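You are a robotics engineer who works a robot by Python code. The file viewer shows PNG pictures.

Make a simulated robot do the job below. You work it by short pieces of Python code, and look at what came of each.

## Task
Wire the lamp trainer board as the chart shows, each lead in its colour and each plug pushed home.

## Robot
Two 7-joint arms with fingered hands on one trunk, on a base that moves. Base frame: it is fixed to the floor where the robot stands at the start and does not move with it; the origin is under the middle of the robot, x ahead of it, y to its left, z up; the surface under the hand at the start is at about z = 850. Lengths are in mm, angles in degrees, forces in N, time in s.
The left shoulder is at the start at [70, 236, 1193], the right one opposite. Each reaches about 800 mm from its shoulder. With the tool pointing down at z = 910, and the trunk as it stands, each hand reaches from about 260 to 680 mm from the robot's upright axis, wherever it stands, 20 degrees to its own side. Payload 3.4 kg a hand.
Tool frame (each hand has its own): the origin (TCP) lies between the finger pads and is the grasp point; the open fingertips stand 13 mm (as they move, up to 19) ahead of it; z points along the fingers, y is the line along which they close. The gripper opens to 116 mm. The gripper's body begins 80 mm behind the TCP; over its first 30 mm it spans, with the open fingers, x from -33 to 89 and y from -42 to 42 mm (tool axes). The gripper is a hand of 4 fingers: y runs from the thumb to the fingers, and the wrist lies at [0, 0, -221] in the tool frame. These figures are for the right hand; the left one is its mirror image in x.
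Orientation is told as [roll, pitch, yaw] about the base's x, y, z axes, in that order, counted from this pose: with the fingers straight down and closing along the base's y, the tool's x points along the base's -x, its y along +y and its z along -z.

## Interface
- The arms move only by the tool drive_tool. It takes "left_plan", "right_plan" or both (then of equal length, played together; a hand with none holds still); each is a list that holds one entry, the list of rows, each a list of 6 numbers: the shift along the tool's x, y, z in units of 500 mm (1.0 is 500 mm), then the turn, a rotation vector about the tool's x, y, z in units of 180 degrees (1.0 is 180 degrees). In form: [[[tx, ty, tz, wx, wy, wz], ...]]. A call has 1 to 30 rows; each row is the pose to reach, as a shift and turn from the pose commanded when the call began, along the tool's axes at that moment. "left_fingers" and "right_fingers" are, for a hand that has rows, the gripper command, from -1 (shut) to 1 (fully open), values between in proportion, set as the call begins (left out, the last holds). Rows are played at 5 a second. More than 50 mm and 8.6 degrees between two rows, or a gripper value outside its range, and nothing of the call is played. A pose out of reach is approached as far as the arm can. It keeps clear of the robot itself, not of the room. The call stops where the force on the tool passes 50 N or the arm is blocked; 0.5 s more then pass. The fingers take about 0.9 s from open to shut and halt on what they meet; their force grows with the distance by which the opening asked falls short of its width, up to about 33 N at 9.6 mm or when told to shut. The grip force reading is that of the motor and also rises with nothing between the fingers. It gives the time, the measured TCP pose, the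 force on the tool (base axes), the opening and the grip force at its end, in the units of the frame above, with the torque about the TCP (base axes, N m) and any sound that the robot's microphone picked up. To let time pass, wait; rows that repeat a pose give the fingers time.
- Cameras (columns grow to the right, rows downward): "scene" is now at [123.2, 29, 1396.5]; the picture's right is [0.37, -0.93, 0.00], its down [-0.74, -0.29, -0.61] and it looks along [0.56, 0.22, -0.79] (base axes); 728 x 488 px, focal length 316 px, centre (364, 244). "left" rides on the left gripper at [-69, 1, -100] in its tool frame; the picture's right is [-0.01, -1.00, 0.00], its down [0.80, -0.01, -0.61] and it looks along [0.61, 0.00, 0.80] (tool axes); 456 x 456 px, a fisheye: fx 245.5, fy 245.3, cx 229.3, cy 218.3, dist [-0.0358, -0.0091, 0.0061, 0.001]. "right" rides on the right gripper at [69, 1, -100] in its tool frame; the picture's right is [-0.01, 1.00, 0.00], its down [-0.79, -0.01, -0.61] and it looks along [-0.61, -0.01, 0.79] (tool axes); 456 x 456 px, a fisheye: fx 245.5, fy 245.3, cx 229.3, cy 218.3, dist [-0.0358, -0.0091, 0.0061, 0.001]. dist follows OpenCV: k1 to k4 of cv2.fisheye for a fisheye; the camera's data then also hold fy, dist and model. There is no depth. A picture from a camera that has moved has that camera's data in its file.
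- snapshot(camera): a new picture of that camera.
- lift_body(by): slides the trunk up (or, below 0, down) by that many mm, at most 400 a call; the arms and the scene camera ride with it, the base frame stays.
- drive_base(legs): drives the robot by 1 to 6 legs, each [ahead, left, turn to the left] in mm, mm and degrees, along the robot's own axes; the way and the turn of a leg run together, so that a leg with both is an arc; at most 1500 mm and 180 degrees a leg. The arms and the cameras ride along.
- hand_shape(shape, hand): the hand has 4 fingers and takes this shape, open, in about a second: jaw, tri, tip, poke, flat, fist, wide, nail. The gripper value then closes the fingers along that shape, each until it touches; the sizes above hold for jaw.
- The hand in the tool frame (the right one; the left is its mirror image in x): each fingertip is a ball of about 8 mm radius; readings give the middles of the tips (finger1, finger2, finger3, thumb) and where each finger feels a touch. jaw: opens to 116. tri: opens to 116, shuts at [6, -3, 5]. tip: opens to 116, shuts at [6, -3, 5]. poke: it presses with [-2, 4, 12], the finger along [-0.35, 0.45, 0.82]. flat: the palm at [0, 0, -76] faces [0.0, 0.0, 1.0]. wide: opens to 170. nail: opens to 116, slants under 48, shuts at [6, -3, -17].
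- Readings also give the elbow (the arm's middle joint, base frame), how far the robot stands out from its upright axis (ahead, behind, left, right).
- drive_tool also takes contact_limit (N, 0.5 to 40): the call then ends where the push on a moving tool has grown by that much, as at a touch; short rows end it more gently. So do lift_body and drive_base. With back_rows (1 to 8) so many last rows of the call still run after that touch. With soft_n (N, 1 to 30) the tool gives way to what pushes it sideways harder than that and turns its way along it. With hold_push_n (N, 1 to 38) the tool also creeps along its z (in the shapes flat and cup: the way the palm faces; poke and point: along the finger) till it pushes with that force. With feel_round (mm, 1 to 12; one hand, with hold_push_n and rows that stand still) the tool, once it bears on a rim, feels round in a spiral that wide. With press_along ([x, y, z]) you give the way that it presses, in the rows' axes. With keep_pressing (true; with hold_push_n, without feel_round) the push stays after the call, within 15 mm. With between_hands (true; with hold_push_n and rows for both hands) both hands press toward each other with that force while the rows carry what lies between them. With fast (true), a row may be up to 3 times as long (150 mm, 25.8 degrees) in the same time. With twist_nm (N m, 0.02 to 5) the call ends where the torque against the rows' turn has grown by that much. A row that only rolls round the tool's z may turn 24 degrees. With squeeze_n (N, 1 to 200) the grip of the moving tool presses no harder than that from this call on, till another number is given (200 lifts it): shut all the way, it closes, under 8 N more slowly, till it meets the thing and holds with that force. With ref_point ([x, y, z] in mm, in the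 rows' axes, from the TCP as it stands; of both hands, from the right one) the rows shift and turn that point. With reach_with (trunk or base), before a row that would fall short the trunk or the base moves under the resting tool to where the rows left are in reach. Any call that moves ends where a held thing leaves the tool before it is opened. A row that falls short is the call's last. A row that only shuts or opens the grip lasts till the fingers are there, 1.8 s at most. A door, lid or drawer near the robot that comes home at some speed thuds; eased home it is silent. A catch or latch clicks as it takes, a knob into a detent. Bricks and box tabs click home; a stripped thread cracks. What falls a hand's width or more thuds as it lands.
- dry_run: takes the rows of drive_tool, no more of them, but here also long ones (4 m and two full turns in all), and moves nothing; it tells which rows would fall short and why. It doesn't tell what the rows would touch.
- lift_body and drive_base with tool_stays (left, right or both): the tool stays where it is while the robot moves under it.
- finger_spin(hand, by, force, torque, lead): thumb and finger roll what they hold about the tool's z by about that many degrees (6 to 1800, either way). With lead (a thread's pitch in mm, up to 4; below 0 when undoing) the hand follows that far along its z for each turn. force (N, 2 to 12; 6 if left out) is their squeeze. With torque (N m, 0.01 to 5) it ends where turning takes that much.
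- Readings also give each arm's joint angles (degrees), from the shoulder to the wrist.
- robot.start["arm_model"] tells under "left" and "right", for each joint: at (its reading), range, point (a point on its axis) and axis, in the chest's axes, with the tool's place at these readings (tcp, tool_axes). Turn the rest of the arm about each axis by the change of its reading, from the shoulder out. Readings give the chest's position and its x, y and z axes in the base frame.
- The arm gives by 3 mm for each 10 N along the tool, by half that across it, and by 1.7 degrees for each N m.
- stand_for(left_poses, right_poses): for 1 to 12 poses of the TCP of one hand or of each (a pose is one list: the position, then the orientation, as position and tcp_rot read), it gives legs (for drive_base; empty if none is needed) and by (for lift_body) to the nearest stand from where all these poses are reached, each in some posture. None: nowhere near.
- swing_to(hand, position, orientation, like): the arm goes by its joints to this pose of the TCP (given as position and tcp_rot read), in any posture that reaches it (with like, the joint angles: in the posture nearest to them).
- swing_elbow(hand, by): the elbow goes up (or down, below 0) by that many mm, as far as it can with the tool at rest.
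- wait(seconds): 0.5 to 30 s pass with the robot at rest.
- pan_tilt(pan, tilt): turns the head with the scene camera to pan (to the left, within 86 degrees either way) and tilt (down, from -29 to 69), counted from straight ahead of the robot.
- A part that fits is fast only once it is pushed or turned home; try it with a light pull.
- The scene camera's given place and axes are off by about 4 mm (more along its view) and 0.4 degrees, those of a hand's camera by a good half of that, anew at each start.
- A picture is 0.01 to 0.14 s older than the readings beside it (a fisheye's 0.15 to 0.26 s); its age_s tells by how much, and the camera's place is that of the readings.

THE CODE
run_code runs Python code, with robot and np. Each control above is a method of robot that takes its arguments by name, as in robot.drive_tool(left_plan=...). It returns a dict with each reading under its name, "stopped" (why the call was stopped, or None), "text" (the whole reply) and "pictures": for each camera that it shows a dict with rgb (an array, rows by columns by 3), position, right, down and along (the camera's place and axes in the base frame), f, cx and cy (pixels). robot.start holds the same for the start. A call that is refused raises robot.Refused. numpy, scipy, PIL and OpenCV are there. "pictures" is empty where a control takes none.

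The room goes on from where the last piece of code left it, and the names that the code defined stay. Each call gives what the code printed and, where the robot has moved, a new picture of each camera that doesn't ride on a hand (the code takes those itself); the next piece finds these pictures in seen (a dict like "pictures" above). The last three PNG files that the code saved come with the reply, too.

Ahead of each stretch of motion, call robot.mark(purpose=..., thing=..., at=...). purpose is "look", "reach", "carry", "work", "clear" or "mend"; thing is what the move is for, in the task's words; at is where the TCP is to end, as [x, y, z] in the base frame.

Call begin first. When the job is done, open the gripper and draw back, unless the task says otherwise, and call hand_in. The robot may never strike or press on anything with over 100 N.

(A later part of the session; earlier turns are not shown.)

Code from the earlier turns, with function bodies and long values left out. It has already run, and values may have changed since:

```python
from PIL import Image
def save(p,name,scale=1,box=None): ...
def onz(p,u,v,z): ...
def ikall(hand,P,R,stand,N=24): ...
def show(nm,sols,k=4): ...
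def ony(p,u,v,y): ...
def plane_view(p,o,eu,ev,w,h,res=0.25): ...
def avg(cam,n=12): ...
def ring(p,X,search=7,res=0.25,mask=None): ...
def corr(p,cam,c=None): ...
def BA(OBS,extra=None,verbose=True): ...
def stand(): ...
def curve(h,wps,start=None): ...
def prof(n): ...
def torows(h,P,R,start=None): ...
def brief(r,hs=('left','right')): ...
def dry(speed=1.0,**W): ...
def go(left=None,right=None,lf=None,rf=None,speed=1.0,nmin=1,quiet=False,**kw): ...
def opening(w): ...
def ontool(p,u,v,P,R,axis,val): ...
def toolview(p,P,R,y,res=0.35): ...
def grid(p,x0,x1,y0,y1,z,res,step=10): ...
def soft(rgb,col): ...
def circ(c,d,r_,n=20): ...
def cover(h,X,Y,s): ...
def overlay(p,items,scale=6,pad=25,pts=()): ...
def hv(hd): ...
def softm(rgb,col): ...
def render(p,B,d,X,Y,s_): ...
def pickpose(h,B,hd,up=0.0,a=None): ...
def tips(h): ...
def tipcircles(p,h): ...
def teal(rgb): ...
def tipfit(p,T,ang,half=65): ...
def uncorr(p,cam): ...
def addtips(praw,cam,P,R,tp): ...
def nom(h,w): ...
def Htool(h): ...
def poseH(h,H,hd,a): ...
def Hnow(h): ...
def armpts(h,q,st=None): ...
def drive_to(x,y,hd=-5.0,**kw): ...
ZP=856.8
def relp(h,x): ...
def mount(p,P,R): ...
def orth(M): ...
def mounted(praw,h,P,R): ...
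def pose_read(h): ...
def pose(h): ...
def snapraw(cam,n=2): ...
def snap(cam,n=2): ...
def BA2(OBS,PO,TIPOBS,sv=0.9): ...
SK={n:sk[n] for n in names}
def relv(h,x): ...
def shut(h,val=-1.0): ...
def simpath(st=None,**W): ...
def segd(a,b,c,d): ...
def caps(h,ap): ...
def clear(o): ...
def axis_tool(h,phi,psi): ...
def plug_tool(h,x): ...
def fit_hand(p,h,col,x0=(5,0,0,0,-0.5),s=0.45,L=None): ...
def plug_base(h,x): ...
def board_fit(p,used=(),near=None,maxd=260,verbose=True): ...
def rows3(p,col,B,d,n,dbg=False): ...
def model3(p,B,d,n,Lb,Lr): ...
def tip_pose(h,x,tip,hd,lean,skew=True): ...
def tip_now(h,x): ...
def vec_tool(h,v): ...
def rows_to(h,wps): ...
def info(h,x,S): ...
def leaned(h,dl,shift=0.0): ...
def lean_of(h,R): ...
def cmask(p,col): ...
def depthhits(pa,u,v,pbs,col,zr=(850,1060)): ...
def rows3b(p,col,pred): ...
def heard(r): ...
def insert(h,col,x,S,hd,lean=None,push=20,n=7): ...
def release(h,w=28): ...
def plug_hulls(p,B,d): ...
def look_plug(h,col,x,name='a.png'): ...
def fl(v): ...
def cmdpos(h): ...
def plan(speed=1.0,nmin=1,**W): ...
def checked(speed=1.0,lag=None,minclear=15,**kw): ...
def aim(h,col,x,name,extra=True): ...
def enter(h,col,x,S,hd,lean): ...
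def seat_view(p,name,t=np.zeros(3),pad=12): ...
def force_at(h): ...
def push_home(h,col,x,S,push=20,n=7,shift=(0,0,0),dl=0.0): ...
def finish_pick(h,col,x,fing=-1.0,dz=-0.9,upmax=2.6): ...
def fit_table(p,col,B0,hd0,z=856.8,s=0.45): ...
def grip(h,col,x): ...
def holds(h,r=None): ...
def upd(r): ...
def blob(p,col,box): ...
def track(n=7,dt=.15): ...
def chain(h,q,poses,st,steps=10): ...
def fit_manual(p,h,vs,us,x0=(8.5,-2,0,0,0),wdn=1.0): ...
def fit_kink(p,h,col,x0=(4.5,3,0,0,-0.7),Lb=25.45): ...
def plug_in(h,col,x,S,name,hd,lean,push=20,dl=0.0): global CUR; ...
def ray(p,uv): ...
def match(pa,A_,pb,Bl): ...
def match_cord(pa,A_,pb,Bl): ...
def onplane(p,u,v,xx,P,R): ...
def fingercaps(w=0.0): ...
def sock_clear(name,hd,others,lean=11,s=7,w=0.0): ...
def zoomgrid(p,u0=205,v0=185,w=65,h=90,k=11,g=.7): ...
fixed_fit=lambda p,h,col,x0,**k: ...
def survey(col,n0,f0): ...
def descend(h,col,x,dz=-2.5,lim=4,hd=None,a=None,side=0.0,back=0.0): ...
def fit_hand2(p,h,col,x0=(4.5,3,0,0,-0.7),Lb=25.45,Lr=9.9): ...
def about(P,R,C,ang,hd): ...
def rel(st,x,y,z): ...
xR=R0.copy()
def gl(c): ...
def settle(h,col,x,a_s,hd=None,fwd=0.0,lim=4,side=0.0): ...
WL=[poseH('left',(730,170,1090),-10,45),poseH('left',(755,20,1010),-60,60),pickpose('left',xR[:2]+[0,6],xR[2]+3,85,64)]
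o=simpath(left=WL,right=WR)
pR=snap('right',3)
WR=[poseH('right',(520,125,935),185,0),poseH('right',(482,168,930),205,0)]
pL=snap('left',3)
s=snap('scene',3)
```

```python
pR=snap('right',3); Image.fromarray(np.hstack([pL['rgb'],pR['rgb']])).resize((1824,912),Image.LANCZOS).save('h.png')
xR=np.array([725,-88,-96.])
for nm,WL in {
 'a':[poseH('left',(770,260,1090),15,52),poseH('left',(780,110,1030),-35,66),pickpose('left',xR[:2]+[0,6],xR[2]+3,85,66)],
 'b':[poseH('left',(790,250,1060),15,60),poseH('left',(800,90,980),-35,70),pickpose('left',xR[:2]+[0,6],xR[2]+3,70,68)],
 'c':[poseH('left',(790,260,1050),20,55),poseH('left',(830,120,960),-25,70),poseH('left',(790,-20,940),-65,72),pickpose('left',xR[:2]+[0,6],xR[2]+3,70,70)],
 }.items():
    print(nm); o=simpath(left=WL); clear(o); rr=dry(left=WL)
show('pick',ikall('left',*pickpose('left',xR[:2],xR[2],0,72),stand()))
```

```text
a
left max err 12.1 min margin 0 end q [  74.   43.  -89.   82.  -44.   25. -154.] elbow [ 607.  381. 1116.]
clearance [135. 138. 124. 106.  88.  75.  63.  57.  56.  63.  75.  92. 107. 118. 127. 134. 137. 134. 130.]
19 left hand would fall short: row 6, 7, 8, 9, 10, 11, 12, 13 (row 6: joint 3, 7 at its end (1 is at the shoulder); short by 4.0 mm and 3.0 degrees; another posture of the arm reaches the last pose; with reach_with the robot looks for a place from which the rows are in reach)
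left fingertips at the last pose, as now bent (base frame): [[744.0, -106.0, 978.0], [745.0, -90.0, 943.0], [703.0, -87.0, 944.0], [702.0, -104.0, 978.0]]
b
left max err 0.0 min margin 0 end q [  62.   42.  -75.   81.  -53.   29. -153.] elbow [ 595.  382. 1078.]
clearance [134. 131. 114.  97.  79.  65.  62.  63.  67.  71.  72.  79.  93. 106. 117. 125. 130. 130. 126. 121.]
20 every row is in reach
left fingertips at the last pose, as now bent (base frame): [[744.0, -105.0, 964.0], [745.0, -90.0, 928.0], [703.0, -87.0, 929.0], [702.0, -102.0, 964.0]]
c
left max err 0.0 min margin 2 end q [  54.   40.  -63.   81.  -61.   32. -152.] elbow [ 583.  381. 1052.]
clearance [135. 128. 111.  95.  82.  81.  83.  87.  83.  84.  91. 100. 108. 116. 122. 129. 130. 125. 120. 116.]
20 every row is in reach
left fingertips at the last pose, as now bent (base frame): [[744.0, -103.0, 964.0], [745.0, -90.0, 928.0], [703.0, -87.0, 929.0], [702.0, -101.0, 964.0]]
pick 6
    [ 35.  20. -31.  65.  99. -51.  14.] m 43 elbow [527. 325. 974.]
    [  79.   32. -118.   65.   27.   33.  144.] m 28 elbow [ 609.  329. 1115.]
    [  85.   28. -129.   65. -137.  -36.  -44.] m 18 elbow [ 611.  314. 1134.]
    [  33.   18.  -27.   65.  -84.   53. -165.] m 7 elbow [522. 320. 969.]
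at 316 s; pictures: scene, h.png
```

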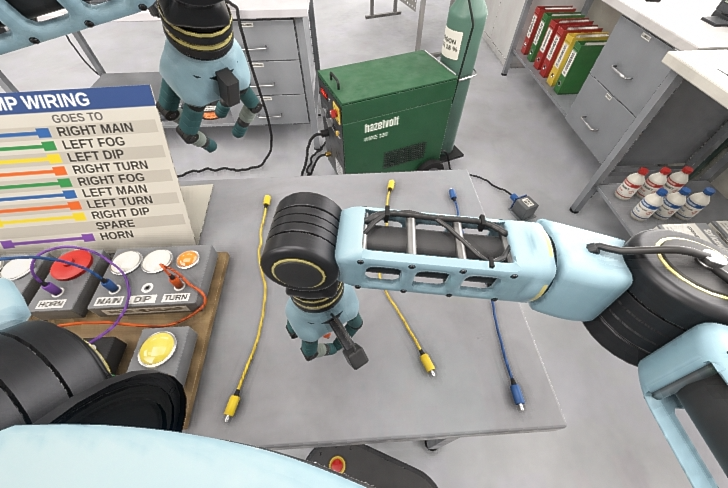

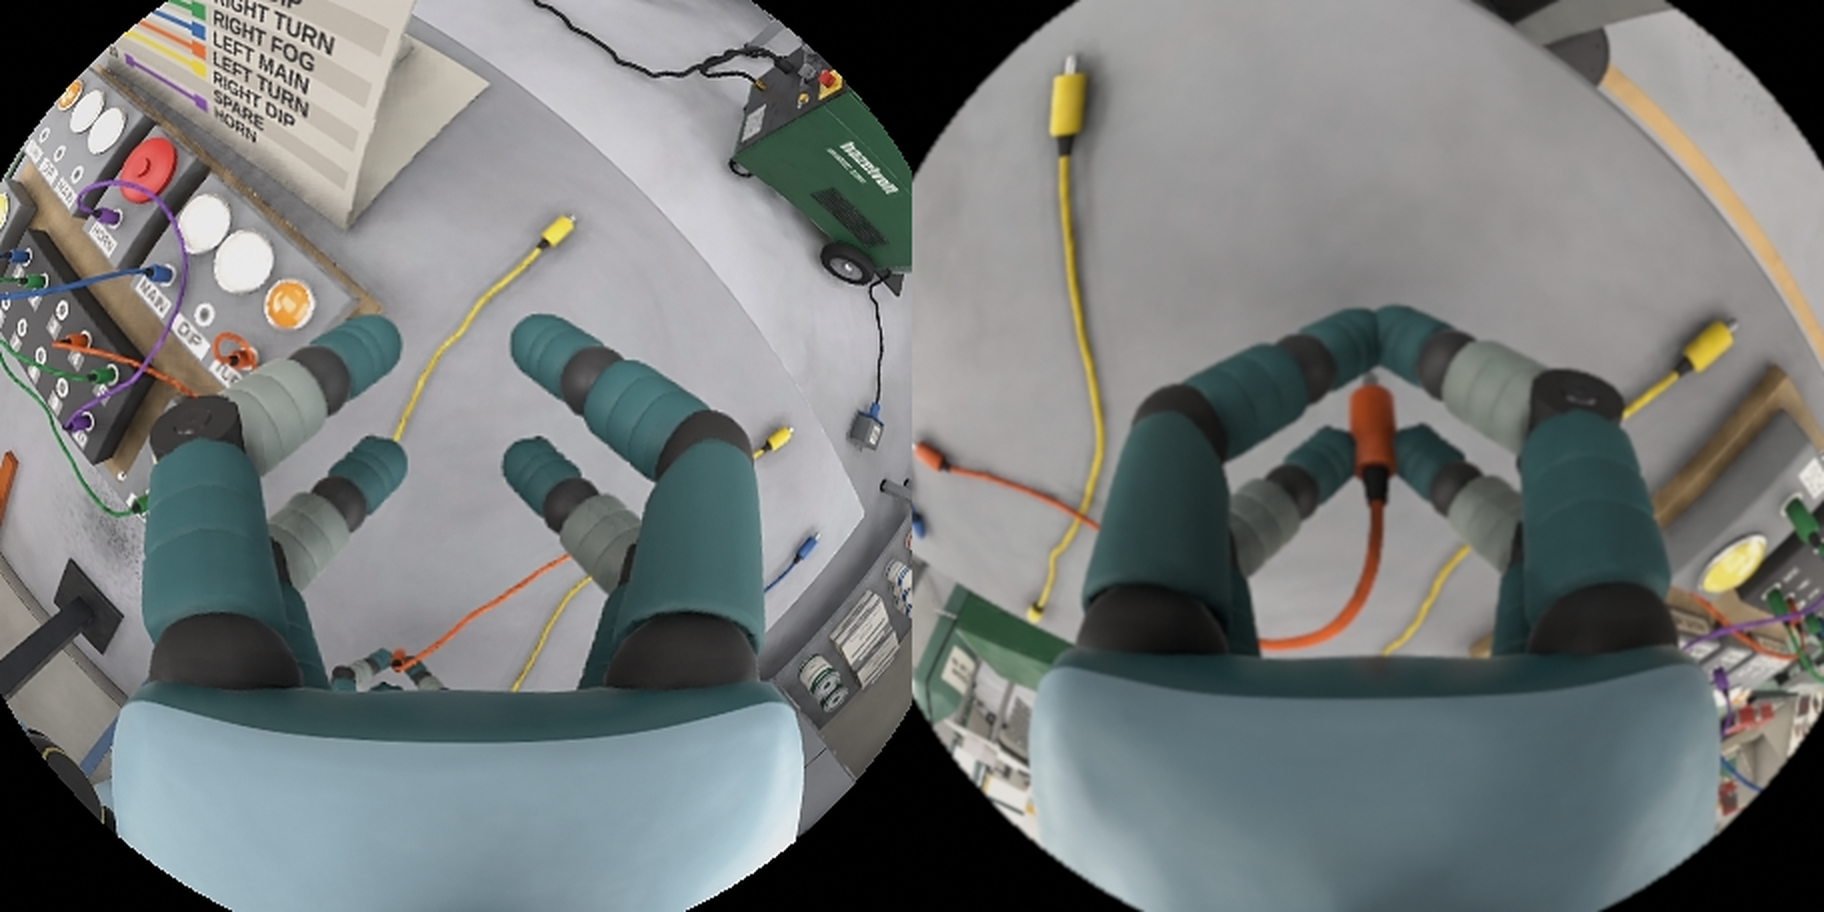

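```python
Image.fromarray(grid(pR,620,820,-160,60,ZP,.3,20)).save('b.png'); print(onz(pR,(942-912)/2,463/2,ZP),onz(pR,(952-912)/2,467/2,ZP),onz(pR,(1020-912)/2,486/2,853))
```

```text
[674.2 -79.5 856.8] [672.5 -68.1 856.8] [661.5  -3.3 853. ]
at 316 s; pictures: b.png
```

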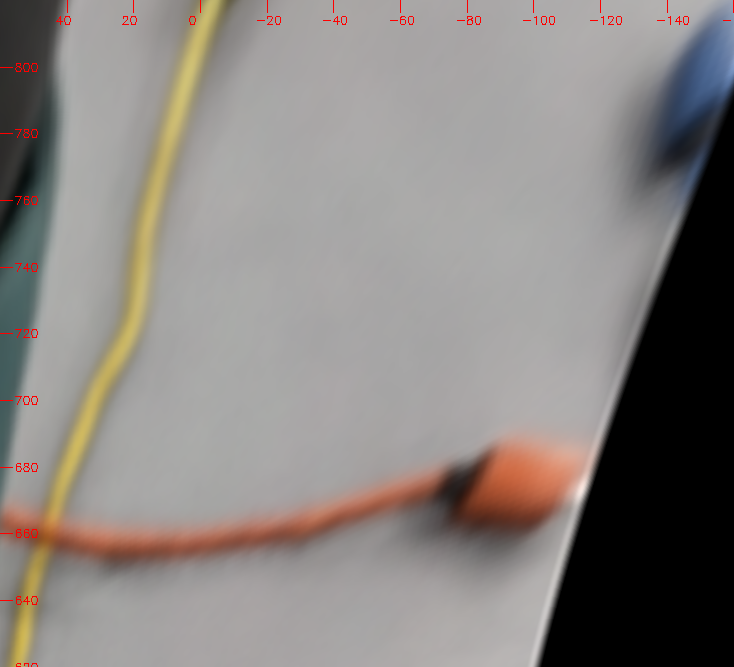

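```python
xR=np.array([673,-80,-93.])
WL=[poseH('left',(790,260,1050),20,55),poseH('left',(825,120,965),-25,70),poseH('left',(765,-20,945),-65,72),pickpose('left',xR[:2]+[0,4],xR[2],50,71)]
o=simpath(left=WL); clear(o)
robot.mark(purpose="reach", thing="second orange lead, right plug", at=fl(pickpose('left',xR[:2],xR[2])[0]))
r=checked(left=WL,lf=opening(26)); holds('right')
pL=snap('left',3); save(pL,'h.png',2); Image.fromarray(grid(pL,600,780,-160,20,ZP,.22,20)).save('b.png')
```

```text
left max err 0.0 min margin 2 end q [  50.   45.  -68.   93.  -64.   23. -148.] elbow [ 574.  407. 1046.]
clearance [135. 129. 112.  96.  82.  79.  80.  86.  80.  80.  86.  94.  98. 102. 106. 110. 111. 106.  99.  94.]
left [673.5, -85.0, 927.0] [0.2, -70.9, -93.1] F [0.6, -0.2, 0.1] w 25.8 g 0.1 q [57.0, 46.0, -77.0, 93.0, -54.0, 19.0, -154.0]
t 321.6 stopped None chest [166.1, 170.2, 1174.3] ['right_touch: [-, [-19.0, 7.9, 4.9], [-17.9, -6.7, 3.9], -]', "left joints allow a turn about the tool's z of: [30.0, -360.0]"]
right holds: half gap 7.3, offset -0.6
at 322 s; pictures: scene, h.png, b.png
```

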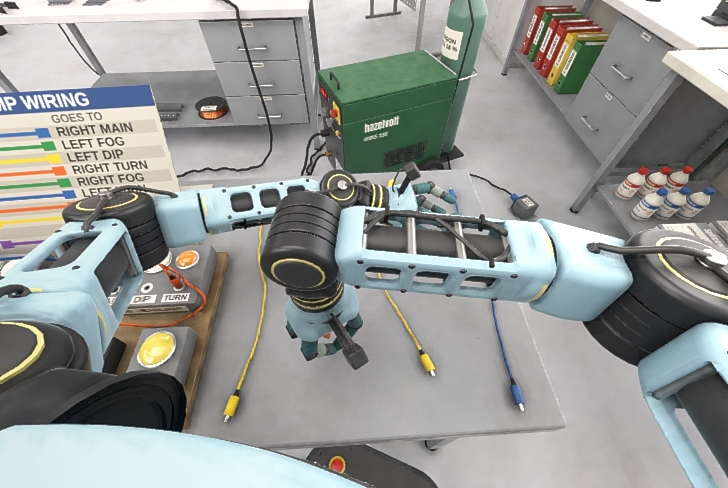

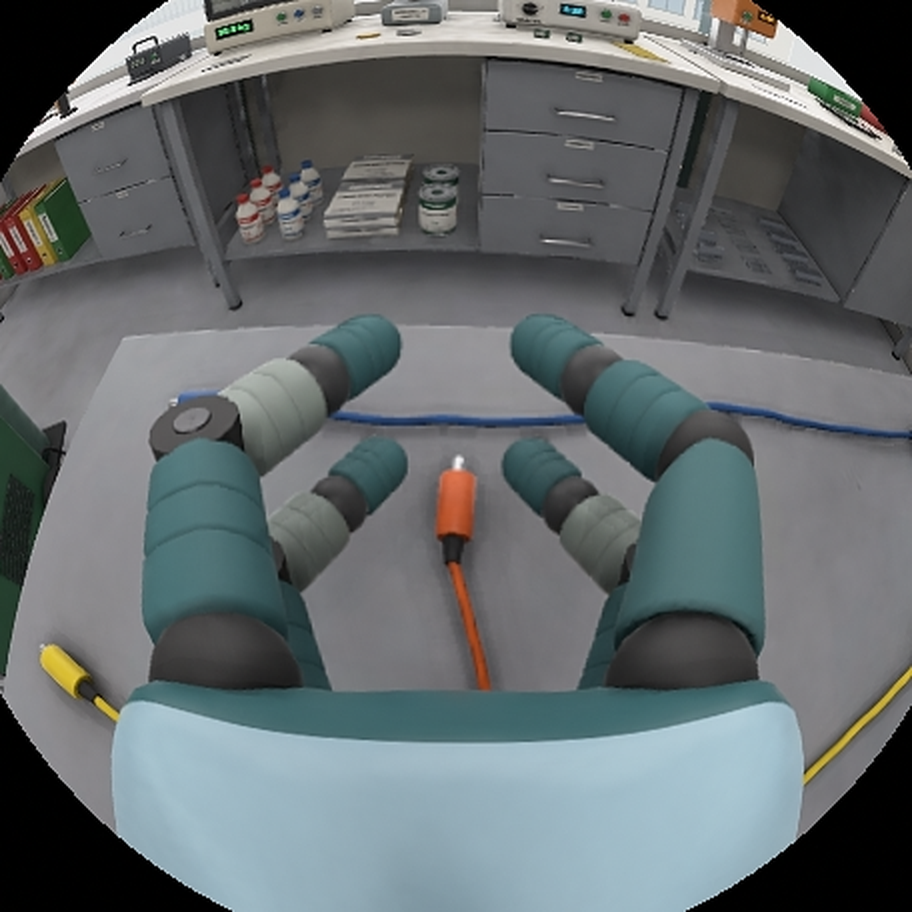

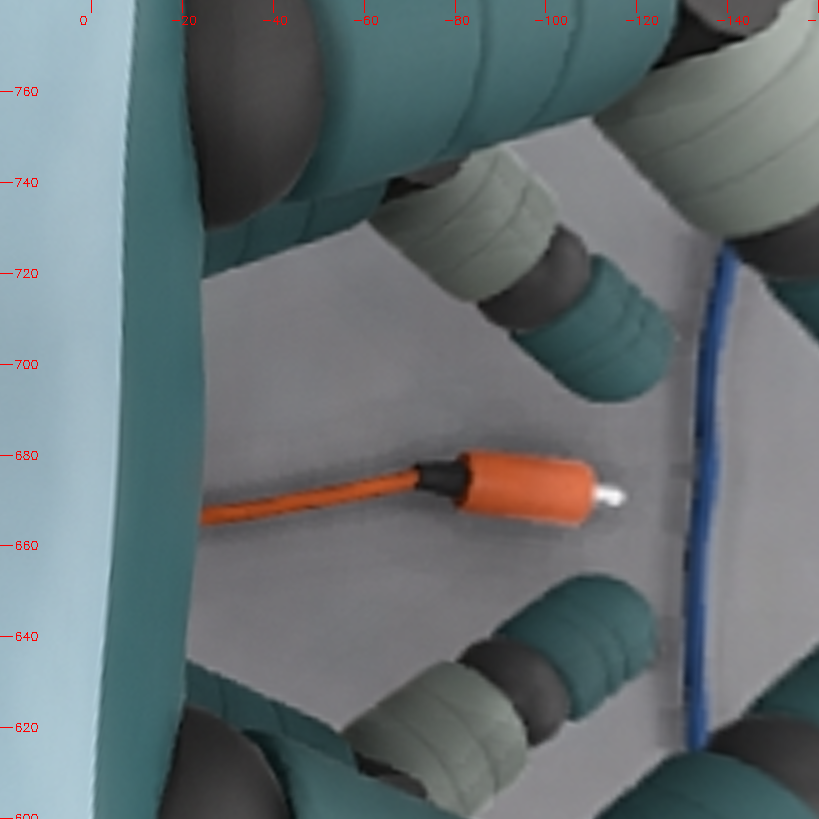

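```python
xR,e=look_plug('left','orange',np.array([673.6,-81.5,-96.]),'b.png')
r=checked(left=[pickpose('left',xR[:2],xR[2],17,72.5)],nmin=2,speed=.8)
xR2,e=look_plug('left','orange',xR,'b.png')
if e<0.2 and np.linalg.norm(xR2[:2]-xR[:2])<6: xR,e=descend('left','orange',xR2,dz=-3,lim=6,back=-0.5)
```

```text
left [674.4 -81.5 -96.3] 0.08 back 1.4 side -0.3 up 51.2 dyaw 3.4
left [671.4, -88.7, 896.0] [-0.9, -72.9, -95.6] F [0.0, -0.3, 0.1] w 25.8 g 0.2 q [46.0, 40.0, -65.0, 84.0, -52.0, 27.0, -167.0]
t 322.6 stopped None chest [165.4, 170.2, 1175.9] ['right_touch: [-, [-18.8, 6.6, 5.3], [-18.1, -7.5, 4.1], -]', "left joints allow a turn about the tool's z of: [10.0, -360.0]"]
left [674.7 -79.8 -96.2] 0.11 back 7.9 side -3.2 up 20.1 dyaw -0.3
stopped F [0.9, 0.5, 1.3] T [0.06, 0.01, -0.04] [None, [25.7, 20.9, 6.9], [24.6, -21.6, 8.8], None]
left [676.6 -80.6 -96.5] 0.11 back 3.1 side 0.0 up 0.8 dyaw 0.3
at 324 s; pictures: scene, b.png, a.png
```

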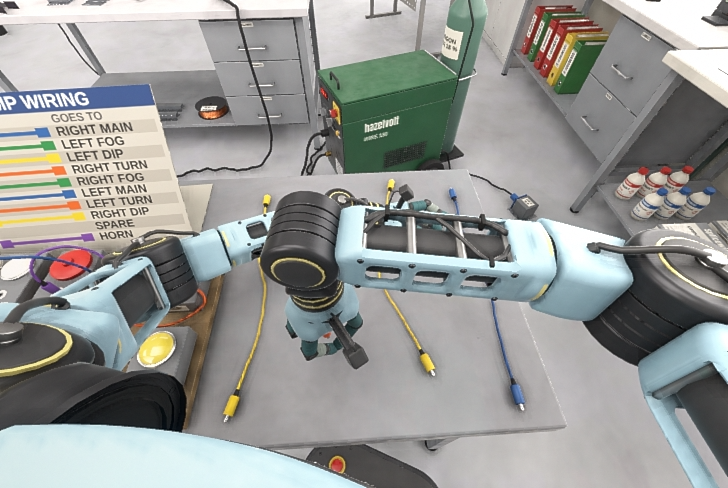

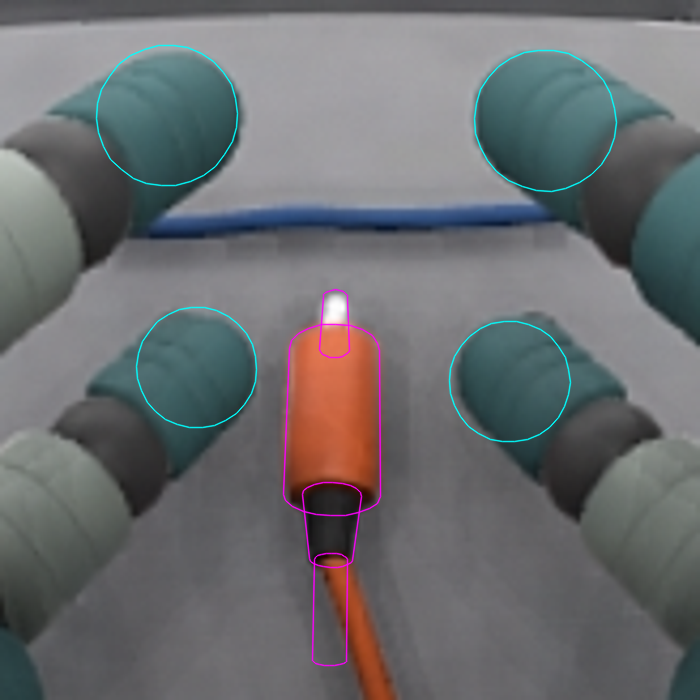

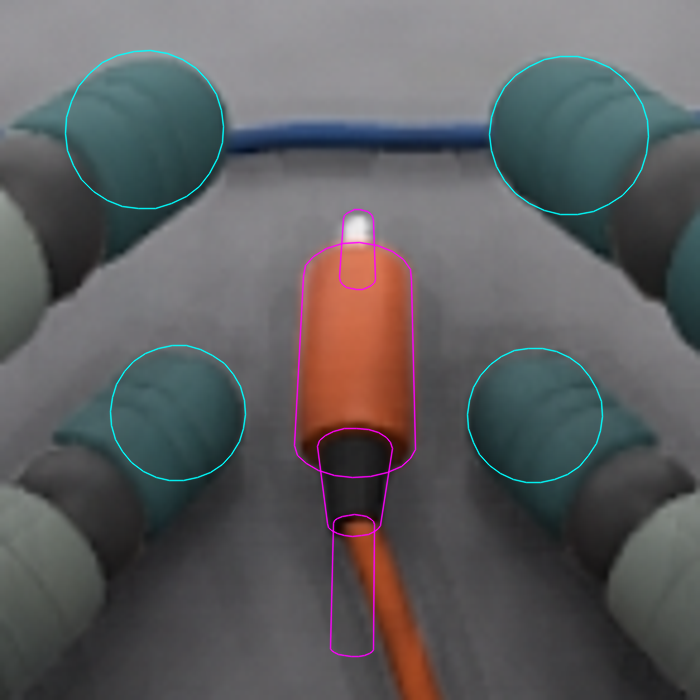

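```python
P,R=pose('left'); r=upd(robot.drive_tool(left_plan=rows_to('left',[(P+1.8*hv(xR[2])+[0,0,-0.6],R)]*2)))
t=grip('left','orange',xR); holds('left'); pL=snap('left',3); print(fit_hand2(pL,'left','orange',np.array([5,0,0,0,-1.])))
H=Hnow('left'); st=stand()
WR=[poseH('right',(480,100,980),200,-2),poseH('right',rel(st,400,-60,1050),st[2]+235,-6)]
for nm,WL in {
 'a':[poseH('left',H+[3,8,35],-92,67),poseH('left',(740,20,990),-50,58),poseH('left',(740,130,1060),0,35),poseH('left',rel(st,470,210,1100),st[2]+88,-5)],
 'b':[poseH('left',H+[3,8,35],-92,65),poseH('left',(700,20,1000),-70,35),poseH('left',(710,110,1060),-10,8),poseH('left',rel(st,470,210,1100),st[2]+88,-5)],
 }.items():
    print(nm); o=simpath(left=WL,right=WR); clear(o); rr=dry(left=WL,right=WR)
```

```text
grip 33.3 F [-0.2, -0.6, 2.7] touch [None, [19.8, 5.8, 4.2], [18.9, -8.7, 4.4], None] [[-18.9, 4.6, 4.2], [18.8, 11.4, 4.2], [18.9, -11.9, 4.8], [-18.5, -2.7, 1.3]]
left holds: half gap 7.2, offset 0.4
(array([ 5.2, -0.9,  2.1, -1.2, -1. ]), array([-0. ,  0. , -0.2, 12. ]))
a
left max err 0.0 min margin 8 end q [108.  53. -87.  97. -73. 102.  45.] elbow [ 593.  427. 1235.]
right max err 0.0 min margin 14 end q [107.  39. -89. 118. 105. -89. -66.] elbow [ 219. -309. 1243.]
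clearance [ 94.  96.  93.  90.  88.  85.  81.  85.  93. 101. 107. 115. 122. 132. 149. 166. 182. 198. 205. 212. 214. 216. 217.]
23 every row is in reach
left fingertips at the last pose, as now bent (base frame): [[686.0, 152.0, 1099.0], [661.0, 123.0, 1102.0], [680.0, 111.0, 1101.0], [692.0, 147.0, 1101.0]]
right fingertips at the last pose, as now bent (base frame): [[441.0, -91.0, 1047.0], [472.0, -69.0, 1050.0], [482.0, -90.0, 1051.0], [446.0, -99.0, 1049.0]]
b
left max err 0.0 min margin 16 end q [116.  53. -98.  97. -69.  98.  43.] elbow [ 587.  430. 1255.]
right max err 0.0 min margin 14 end q [108.  39. -89. 118. 105. -89. -66.] elbow [ 219. -309. 1243.]
clearance [ 94. 100. 102. 109. 118. 117. 118. 120. 125. 131. 139. 148. 158. 167. 175. 183. 189. 195. 200. 204. 209. 213. 215. 217.]
24 every row is in reach
left fingertips at the last pose, as now bent (base frame): [[686.0, 152.0, 1099.0], [661.0, 123.0, 1102.0], [680.0, 111.0, 1101.0], [692.0, 147.0, 1101.0]]
right fingertips at the last pose, as now bent (base frame): [[441.0, -91.0, 1047.0], [472.0, -69.0, 1050.0], [482.0, -90.0, 1051.0], [446.0, -99.0, 1049.0]]
at 327 s; pictures: scene, a.png
```

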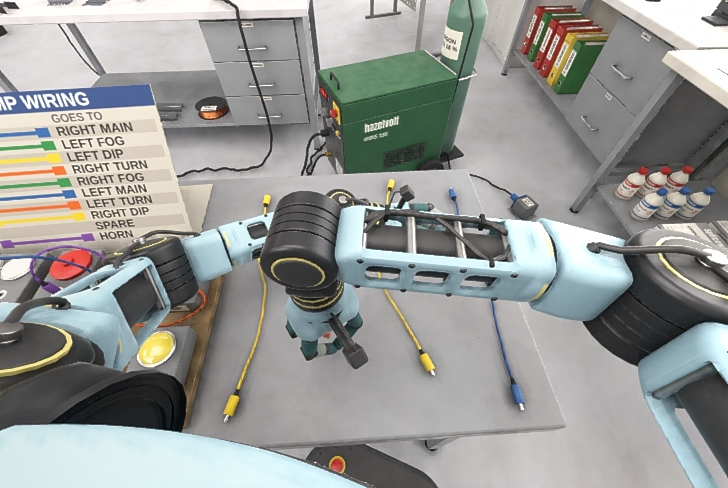

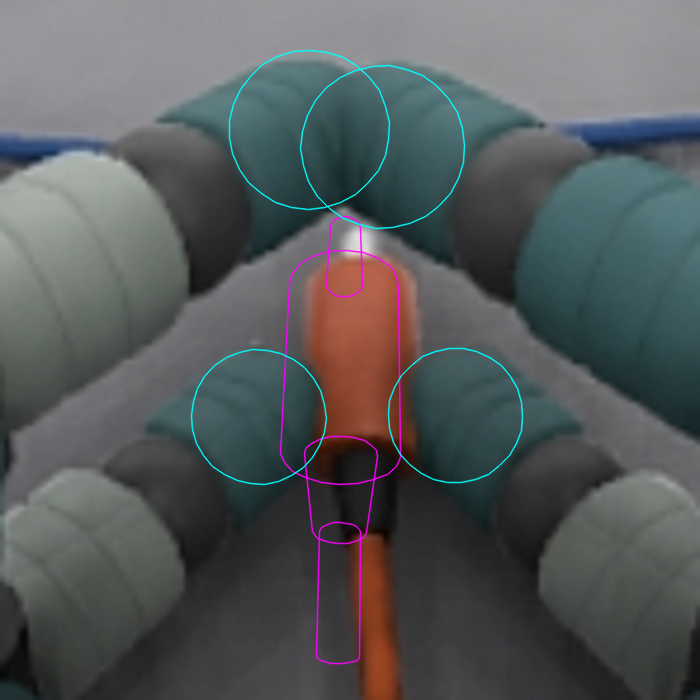

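```python
WL=[poseH('left',H+[3,8,35],-92,65),poseH('left',(700,20,1000),-70,35),poseH('left',(715,70,1070),-10,8),poseH('left',rel(st,495,170,1115),st[2]+88,-3)]
WR=[poseH('right',(475,90,990),200,-2),poseH('right',rel(st,375,-90,1100),st[2]+235,-4)]
o=simpath(left=WL,right=WR); clear(o)
ql2=o['left'][-1][0]; qr2=o['right'][-1][0]; st2=(115,680,-4,1176)
chain('left',ql2,[('LT',poseH('left',SK['LT']+[0,0,20],90,-14))],st2)
chain('right',qr2,[('pre',poseH('right',(410,660,1000),240,-10)),('7',poseH('right',SK['7']+[0,0,20],235,-15))],st2)
robot.mark(purpose="carry", thing="second orange lead to LEFT TURN and fuse 7", at=fl(SK['LT']+[0,0,30]))
r=checked(left=WL,right=WR,speed=.95)
if r: holds('left'); holds('right'); save(snap('scene'),'s.png',2)
```

```text
left max err 0.0 min margin 16 end q [ 118.   41. -100.   88.  -67.   98.   45.] elbow [ 592.  380. 1276.]
right max err 0.0 min margin 14 end q [114.  44. -86. 120. 114. -95. -67.] elbow [ 190. -314. 1265.]
clearance [ 94. 101. 104. 110. 120. 120. 122. 126. 132. 139. 147. 156. 165. 174. 182. 189. 196. 201. 206. 209. 213. 215. 217. 218.]
  LT       err 0.0 (max 0.0) margin 42 (min 20) [ 90.  51. -97.  94. -81.  73.  45.] elbow [ 411. 1091. 1172.]
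  pre      err 0.0 (max 0.0) margin 9 (min 9) [105.  31. -92. 135.  97. -77. -49.] elbow [ 403.  306. 1241.]
  7        err 0.0 (max 0.0) margin 16 (min 9) [ 90.  29. -99. 128.  75. -72. -48.] elbow [ 415.  312. 1172.]
left [682.9, 87.3, 1120.2] [0.0, 2.6, 58.2] F [-0.2, 0.4, -0.6] w 2.7 g 32.5 q [110.0, 42.0, -89.0, 89.0, -73.0, 103.0, 48.0]
right [424.6, -101.6, 1103.0] [0.0, -4.0, 25.1] F [-0.7, 0.1, 1.2] w 2.3 g 33.3 q [99.0, 42.0, -70.0, 120.0, 108.0, -105.0, -63.0]
t 333.3 stopped None chest [164.7, 169.6, 1177.6] ['left_touch: [-, [19.2, 5.8, 4.0], [18.5, -7.6, 4.2], -]', 'right_touch: [-, [-18.8, 7.4, 4.3], [-19.6, -7.1, 4.1], -]', "left joints allow a turn about the tool's z of: [220.0, -130.0]", "right joints allow a turn about the tool's z of: [240.0, -110.0]"]
left holds: half gap 6.7, offset -0.1
right holds: half gap 7.2, offset 0.2
at 333 s; pictures: scene, s.png
```

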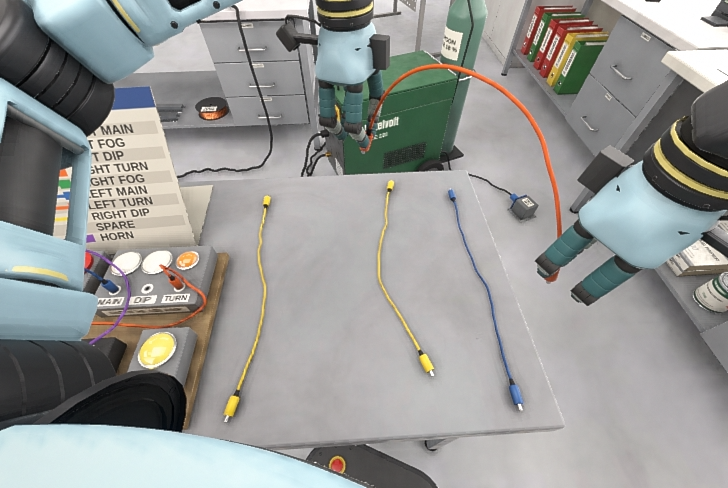

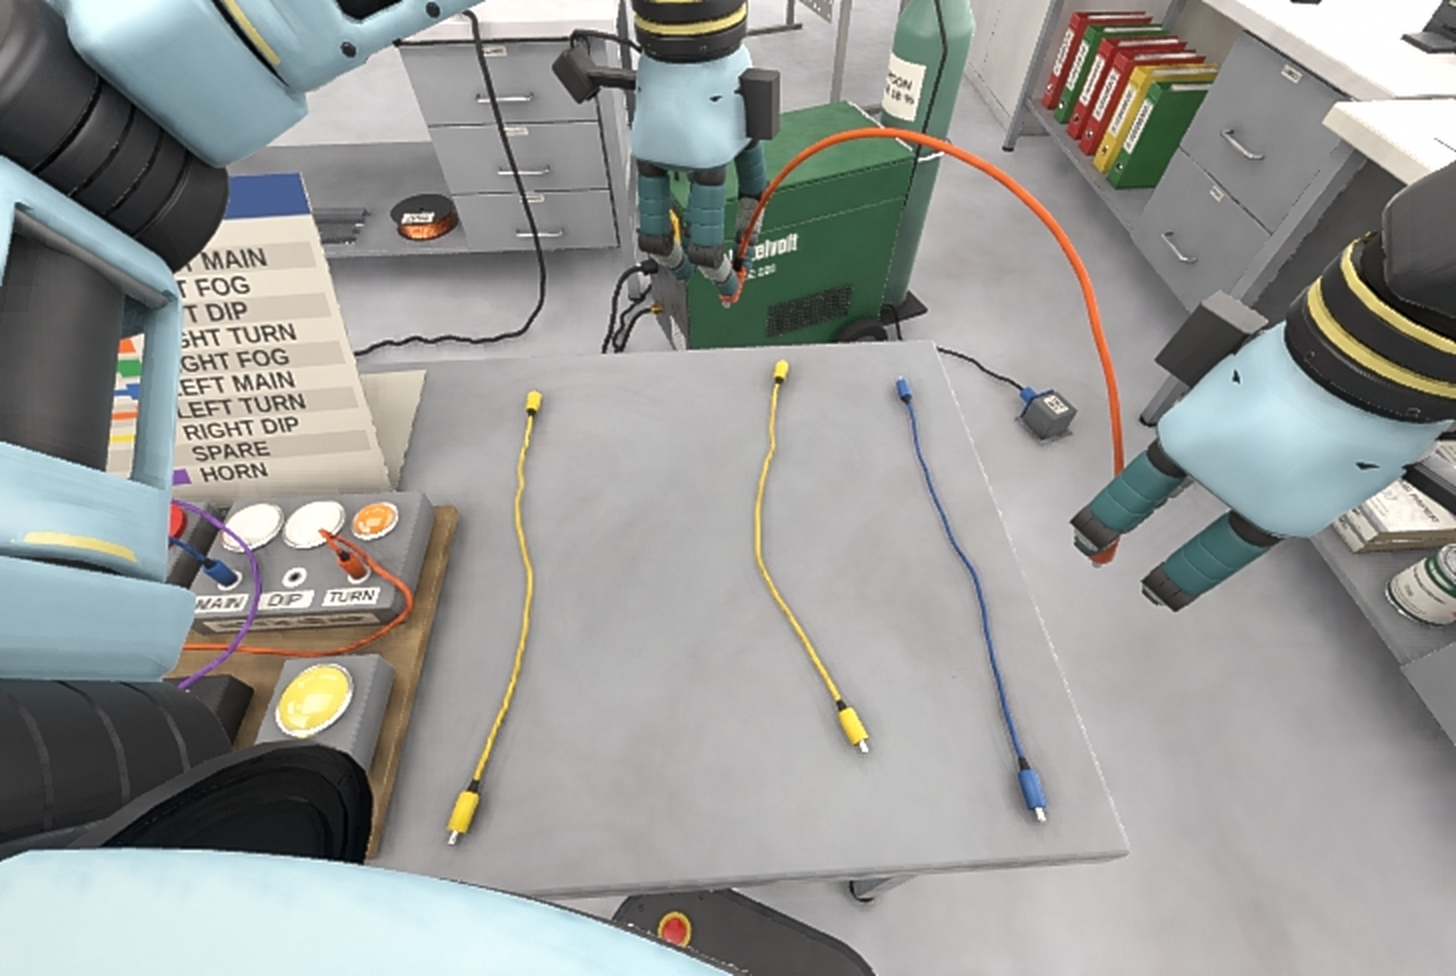

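```python
s=snap('scene',3); LEADS={}
for nm,col,n0,f0 in (('Y1','yellow',(424,310,160),(824,283,-5)),('Y2','yellow',(441,11,190),(833,-8,-15)),('B2','blue',(374,-113,175),(780,-149,-4))):
    a_,e1=fit_table(s,col,n0[:2],n0[2],z=ZP); b_,e2=fit_table(s,col,f0[:2],f0[2],z=ZP); LEADS[nm]=(a_,b_); print(nm,a_,round(e1,2),b_,round(e2,2))
Image.fromarray(grid(s,300,920,-220,420,853,.65,50)).save('b.png')
r=drive_to(115,675,-4); holds('left'); holds('right'); print(Hnow('left'),Hnow('right'))
save(snap('scene'),'s.png',2)
```

```text
Y1 [418.3 312.  162.5] 0.07 [823.1 283.8  -9.1] 0.13
Y2 [437.4  14.  195.2] 0.09 [832.   -7.8 -19.9] 0.14
B2 [ 372.7 -113.3  175.4] 0.07 [ 778.9 -147.9   -6.2] 0.12
stand [ 111.5  667.2   -4.  1177.6] None
left holds: half gap 7.0, offset -0.1
right holds: half gap 6.4, offset -0.1
[ 615.9  798.4 1116.4] [ 480.1  550.4 1099.1]
at 337 s; pictures: scene, b.png, s.png
```

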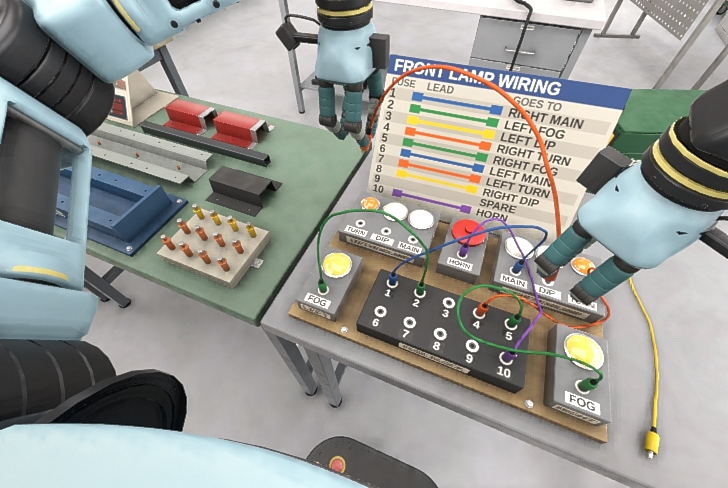

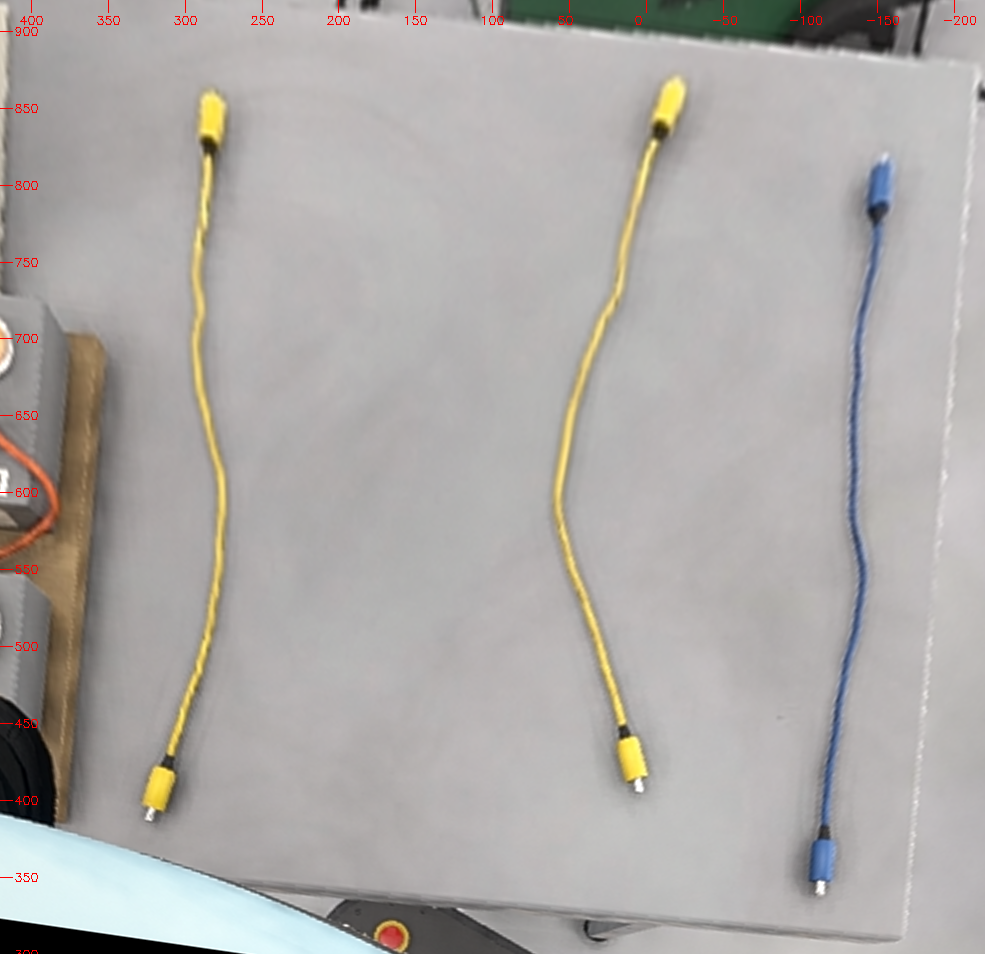

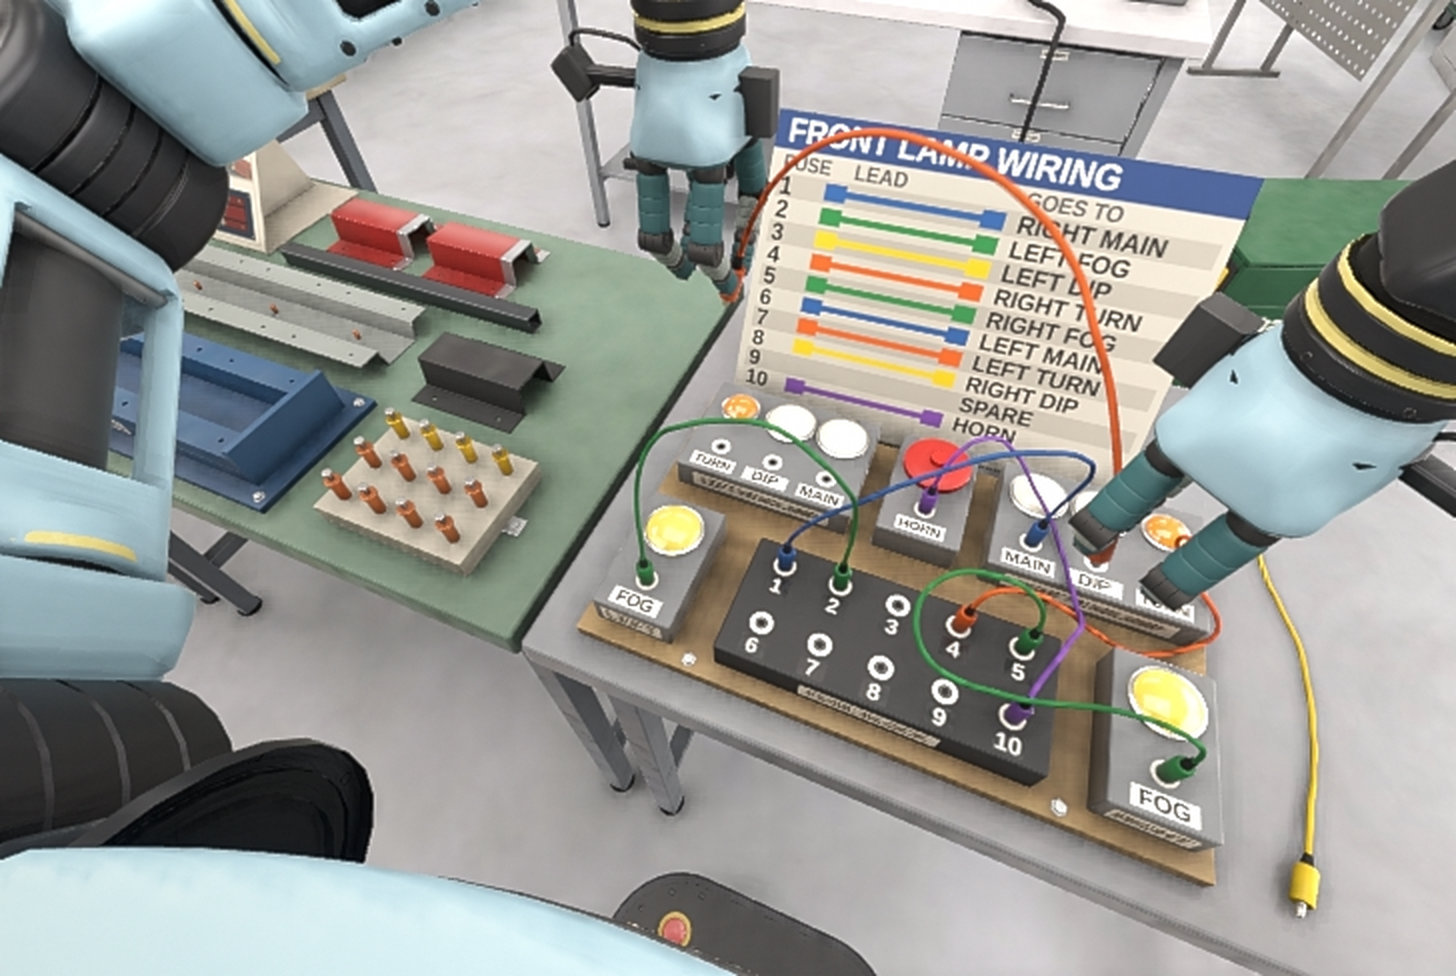

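```python
pL=snap('left',3); pR=snap('right',3)
xl,e=fit_hand2(pL,'left','orange',np.array([5,0,2,-1,-1.5])); print(xl,e)
xr,e=fit_hand2(pR,'right','orange',np.array([5,3,0,0,-1.])); print(xr,e)
hdl,leanl=88,14
WL=[tip_pose('left',xl,SK['LT']+[0,0,60],hdl,leanl),tip_pose('left',xl,SK['LT']+[0,0,10],hdl,leanl)]
WR=[poseH('right',(480,605,1090),235,-6)]
o=simpath(left=WL,right=WR); clear(o)
r=checked(left=WL,right=WR,speed=.85)
if r: holds('left'); xl2,S=aim('left','orange',xl,'LT'); print(cmdpos('left')-pose('left')[0])
```

```text
[ 4.9  0.2  4.3 -0.8 -1.5] [-0.  0. -0. 12.]
[ 4.4  3.7 -2.4  0.4 -1. ] [ 0. -0.  0. 12.]
left max err 0.0 min margin 17 end q [ 91.  55. -95.  98. -83.  73.  43.] elbow [ 395. 1092. 1178.]
right max err 0.0 min margin 13 end q [107.  34. -81. 117. 108. -94. -63.] elbow [ 388.  279. 1252.]
clearance [218. 223. 227. 225. 225.]
left [634.8, 835.7, 939.5] [-4.4, 13.6, 86.6] F [-0.4, 0.3, -0.4] w 2.7 g 32.7 q [89.0, 55.0, -93.0, 99.0, -84.0, 74.0, 44.0]
right [468.3, 588.8, 1092.4] [0.0, -6.0, 54.9] F [0.2, 0.4, 0.4] w 2.3 g 33.7 q [101.0, 33.0, -74.0, 118.0, 105.0, -99.0, -61.0]
t 339.0 stopped None chest [116.7, 666.6, 1179.3] ['left_touch: [-, [18.8, 6.1, 4.1], [18.1, -7.9, 5.5], -]', 'right_touch: [-, [-18.8, 7.8, 5.3], [-19.5, -7.4, 3.6], -]', "left joints allow a turn about the tool's z of: [210.0, -130.0]", "right joints allow a turn about the tool's z of: [270.0, -110.0]"]
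left holds: half gap 7.0, offset -0.5
no rings
[ 4.7 -0.   1.3 -1.  -1.5] [-0.   0.  -0.2 12. ] tip-socket [-0.2 -0.7 10.5] axis [0.055, 0.054, -0.997]
[ 2.2 -0.4 -0.9]
at 339 s; pictures: scene, a.png, h.png
```

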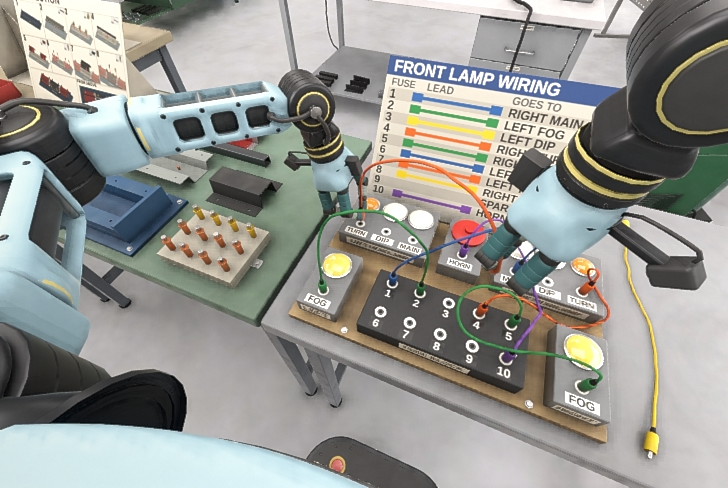

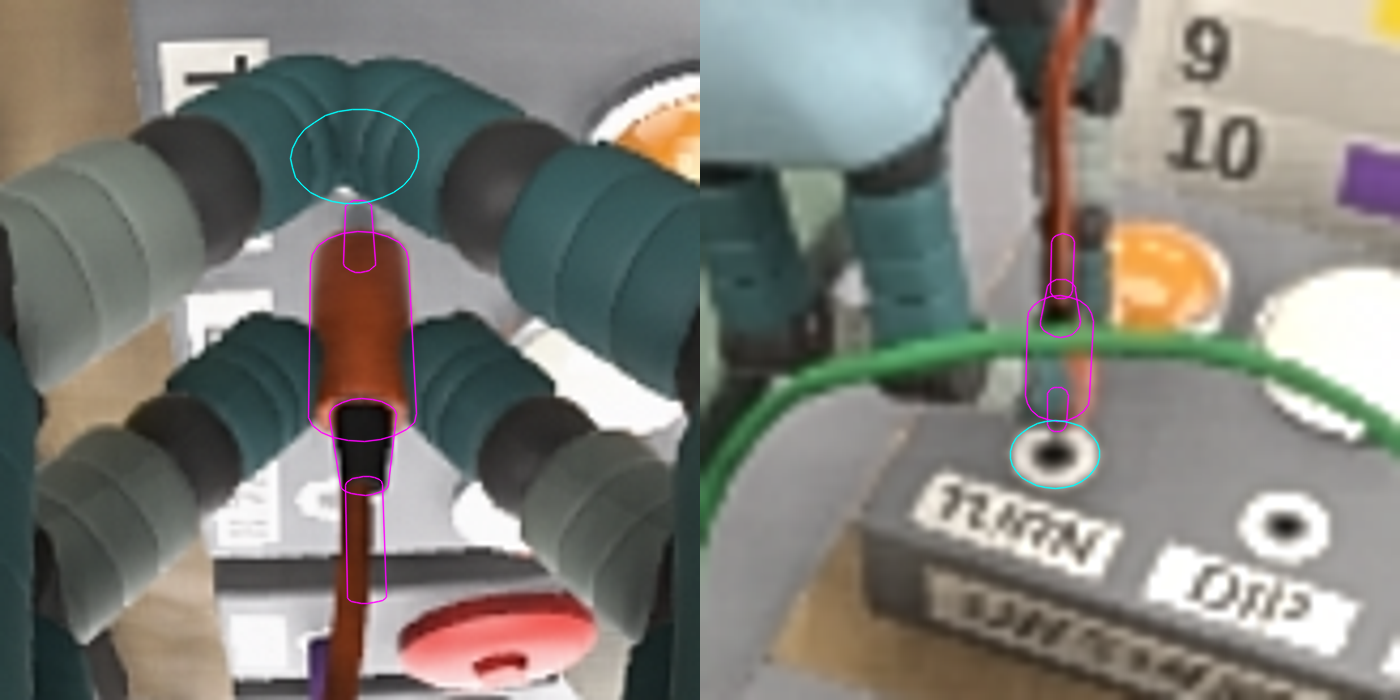

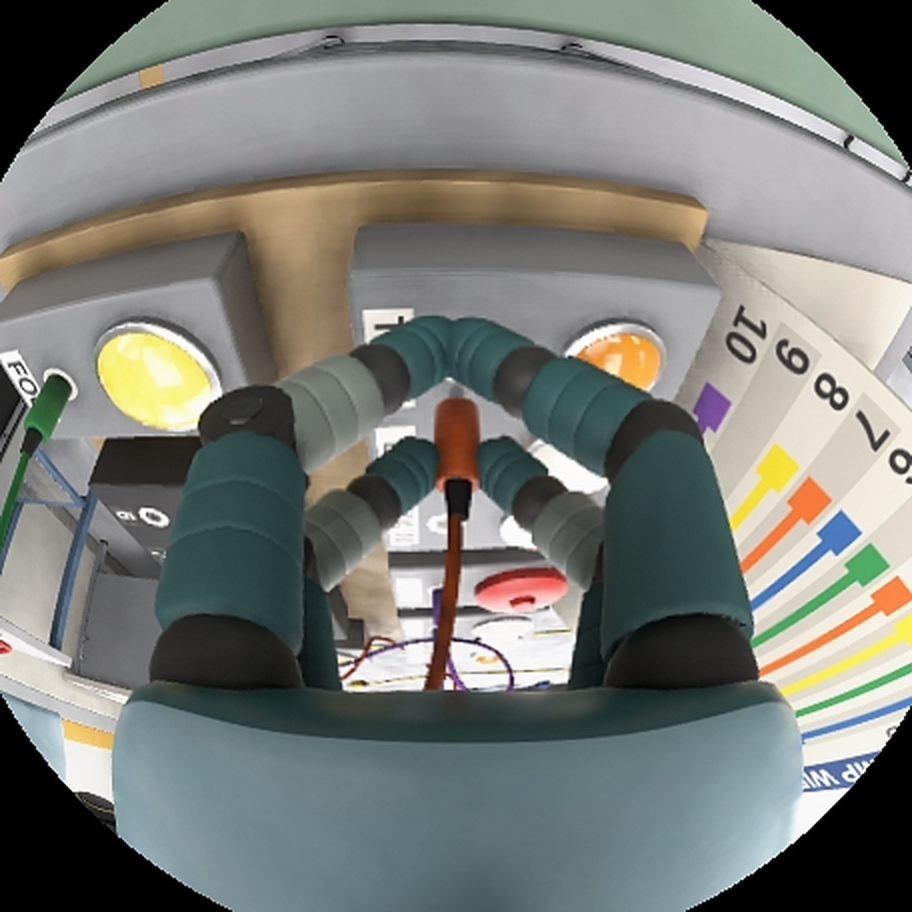

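```python
xl,e=fit_hand2(snap('left',3),'left','orange',np.r_[xl2[:4],-2.0]); print(xl)
ok=plug_in('left','orange',xl,S,'LT',hdl,14.5,dl=-1.0); print(ok)
```

```text
[ 4.3  0.5  1.1 -1.  -2. ]
no rings
enter [ 1.4 -0.3 -3.3] [ 4.8  0.7  1.3 -1.  -2. ] F [0.0, -0.1, 5.8] False [] [None, [19.3, 6.2, 4.3], [19.2, -7.6, 4.1], None]
push [  1.9  -0.1 -10.2] [ 5.6  1.   1.9 -1.2 -2. ] [-1.5, 2.2, 17.9] None ['heard: snap'] push acts 1 mm from the pinch toward the free pair (Fz 17.9) lean 14.5
True
at 342 s; pictures: scene, b.png, a.png
```

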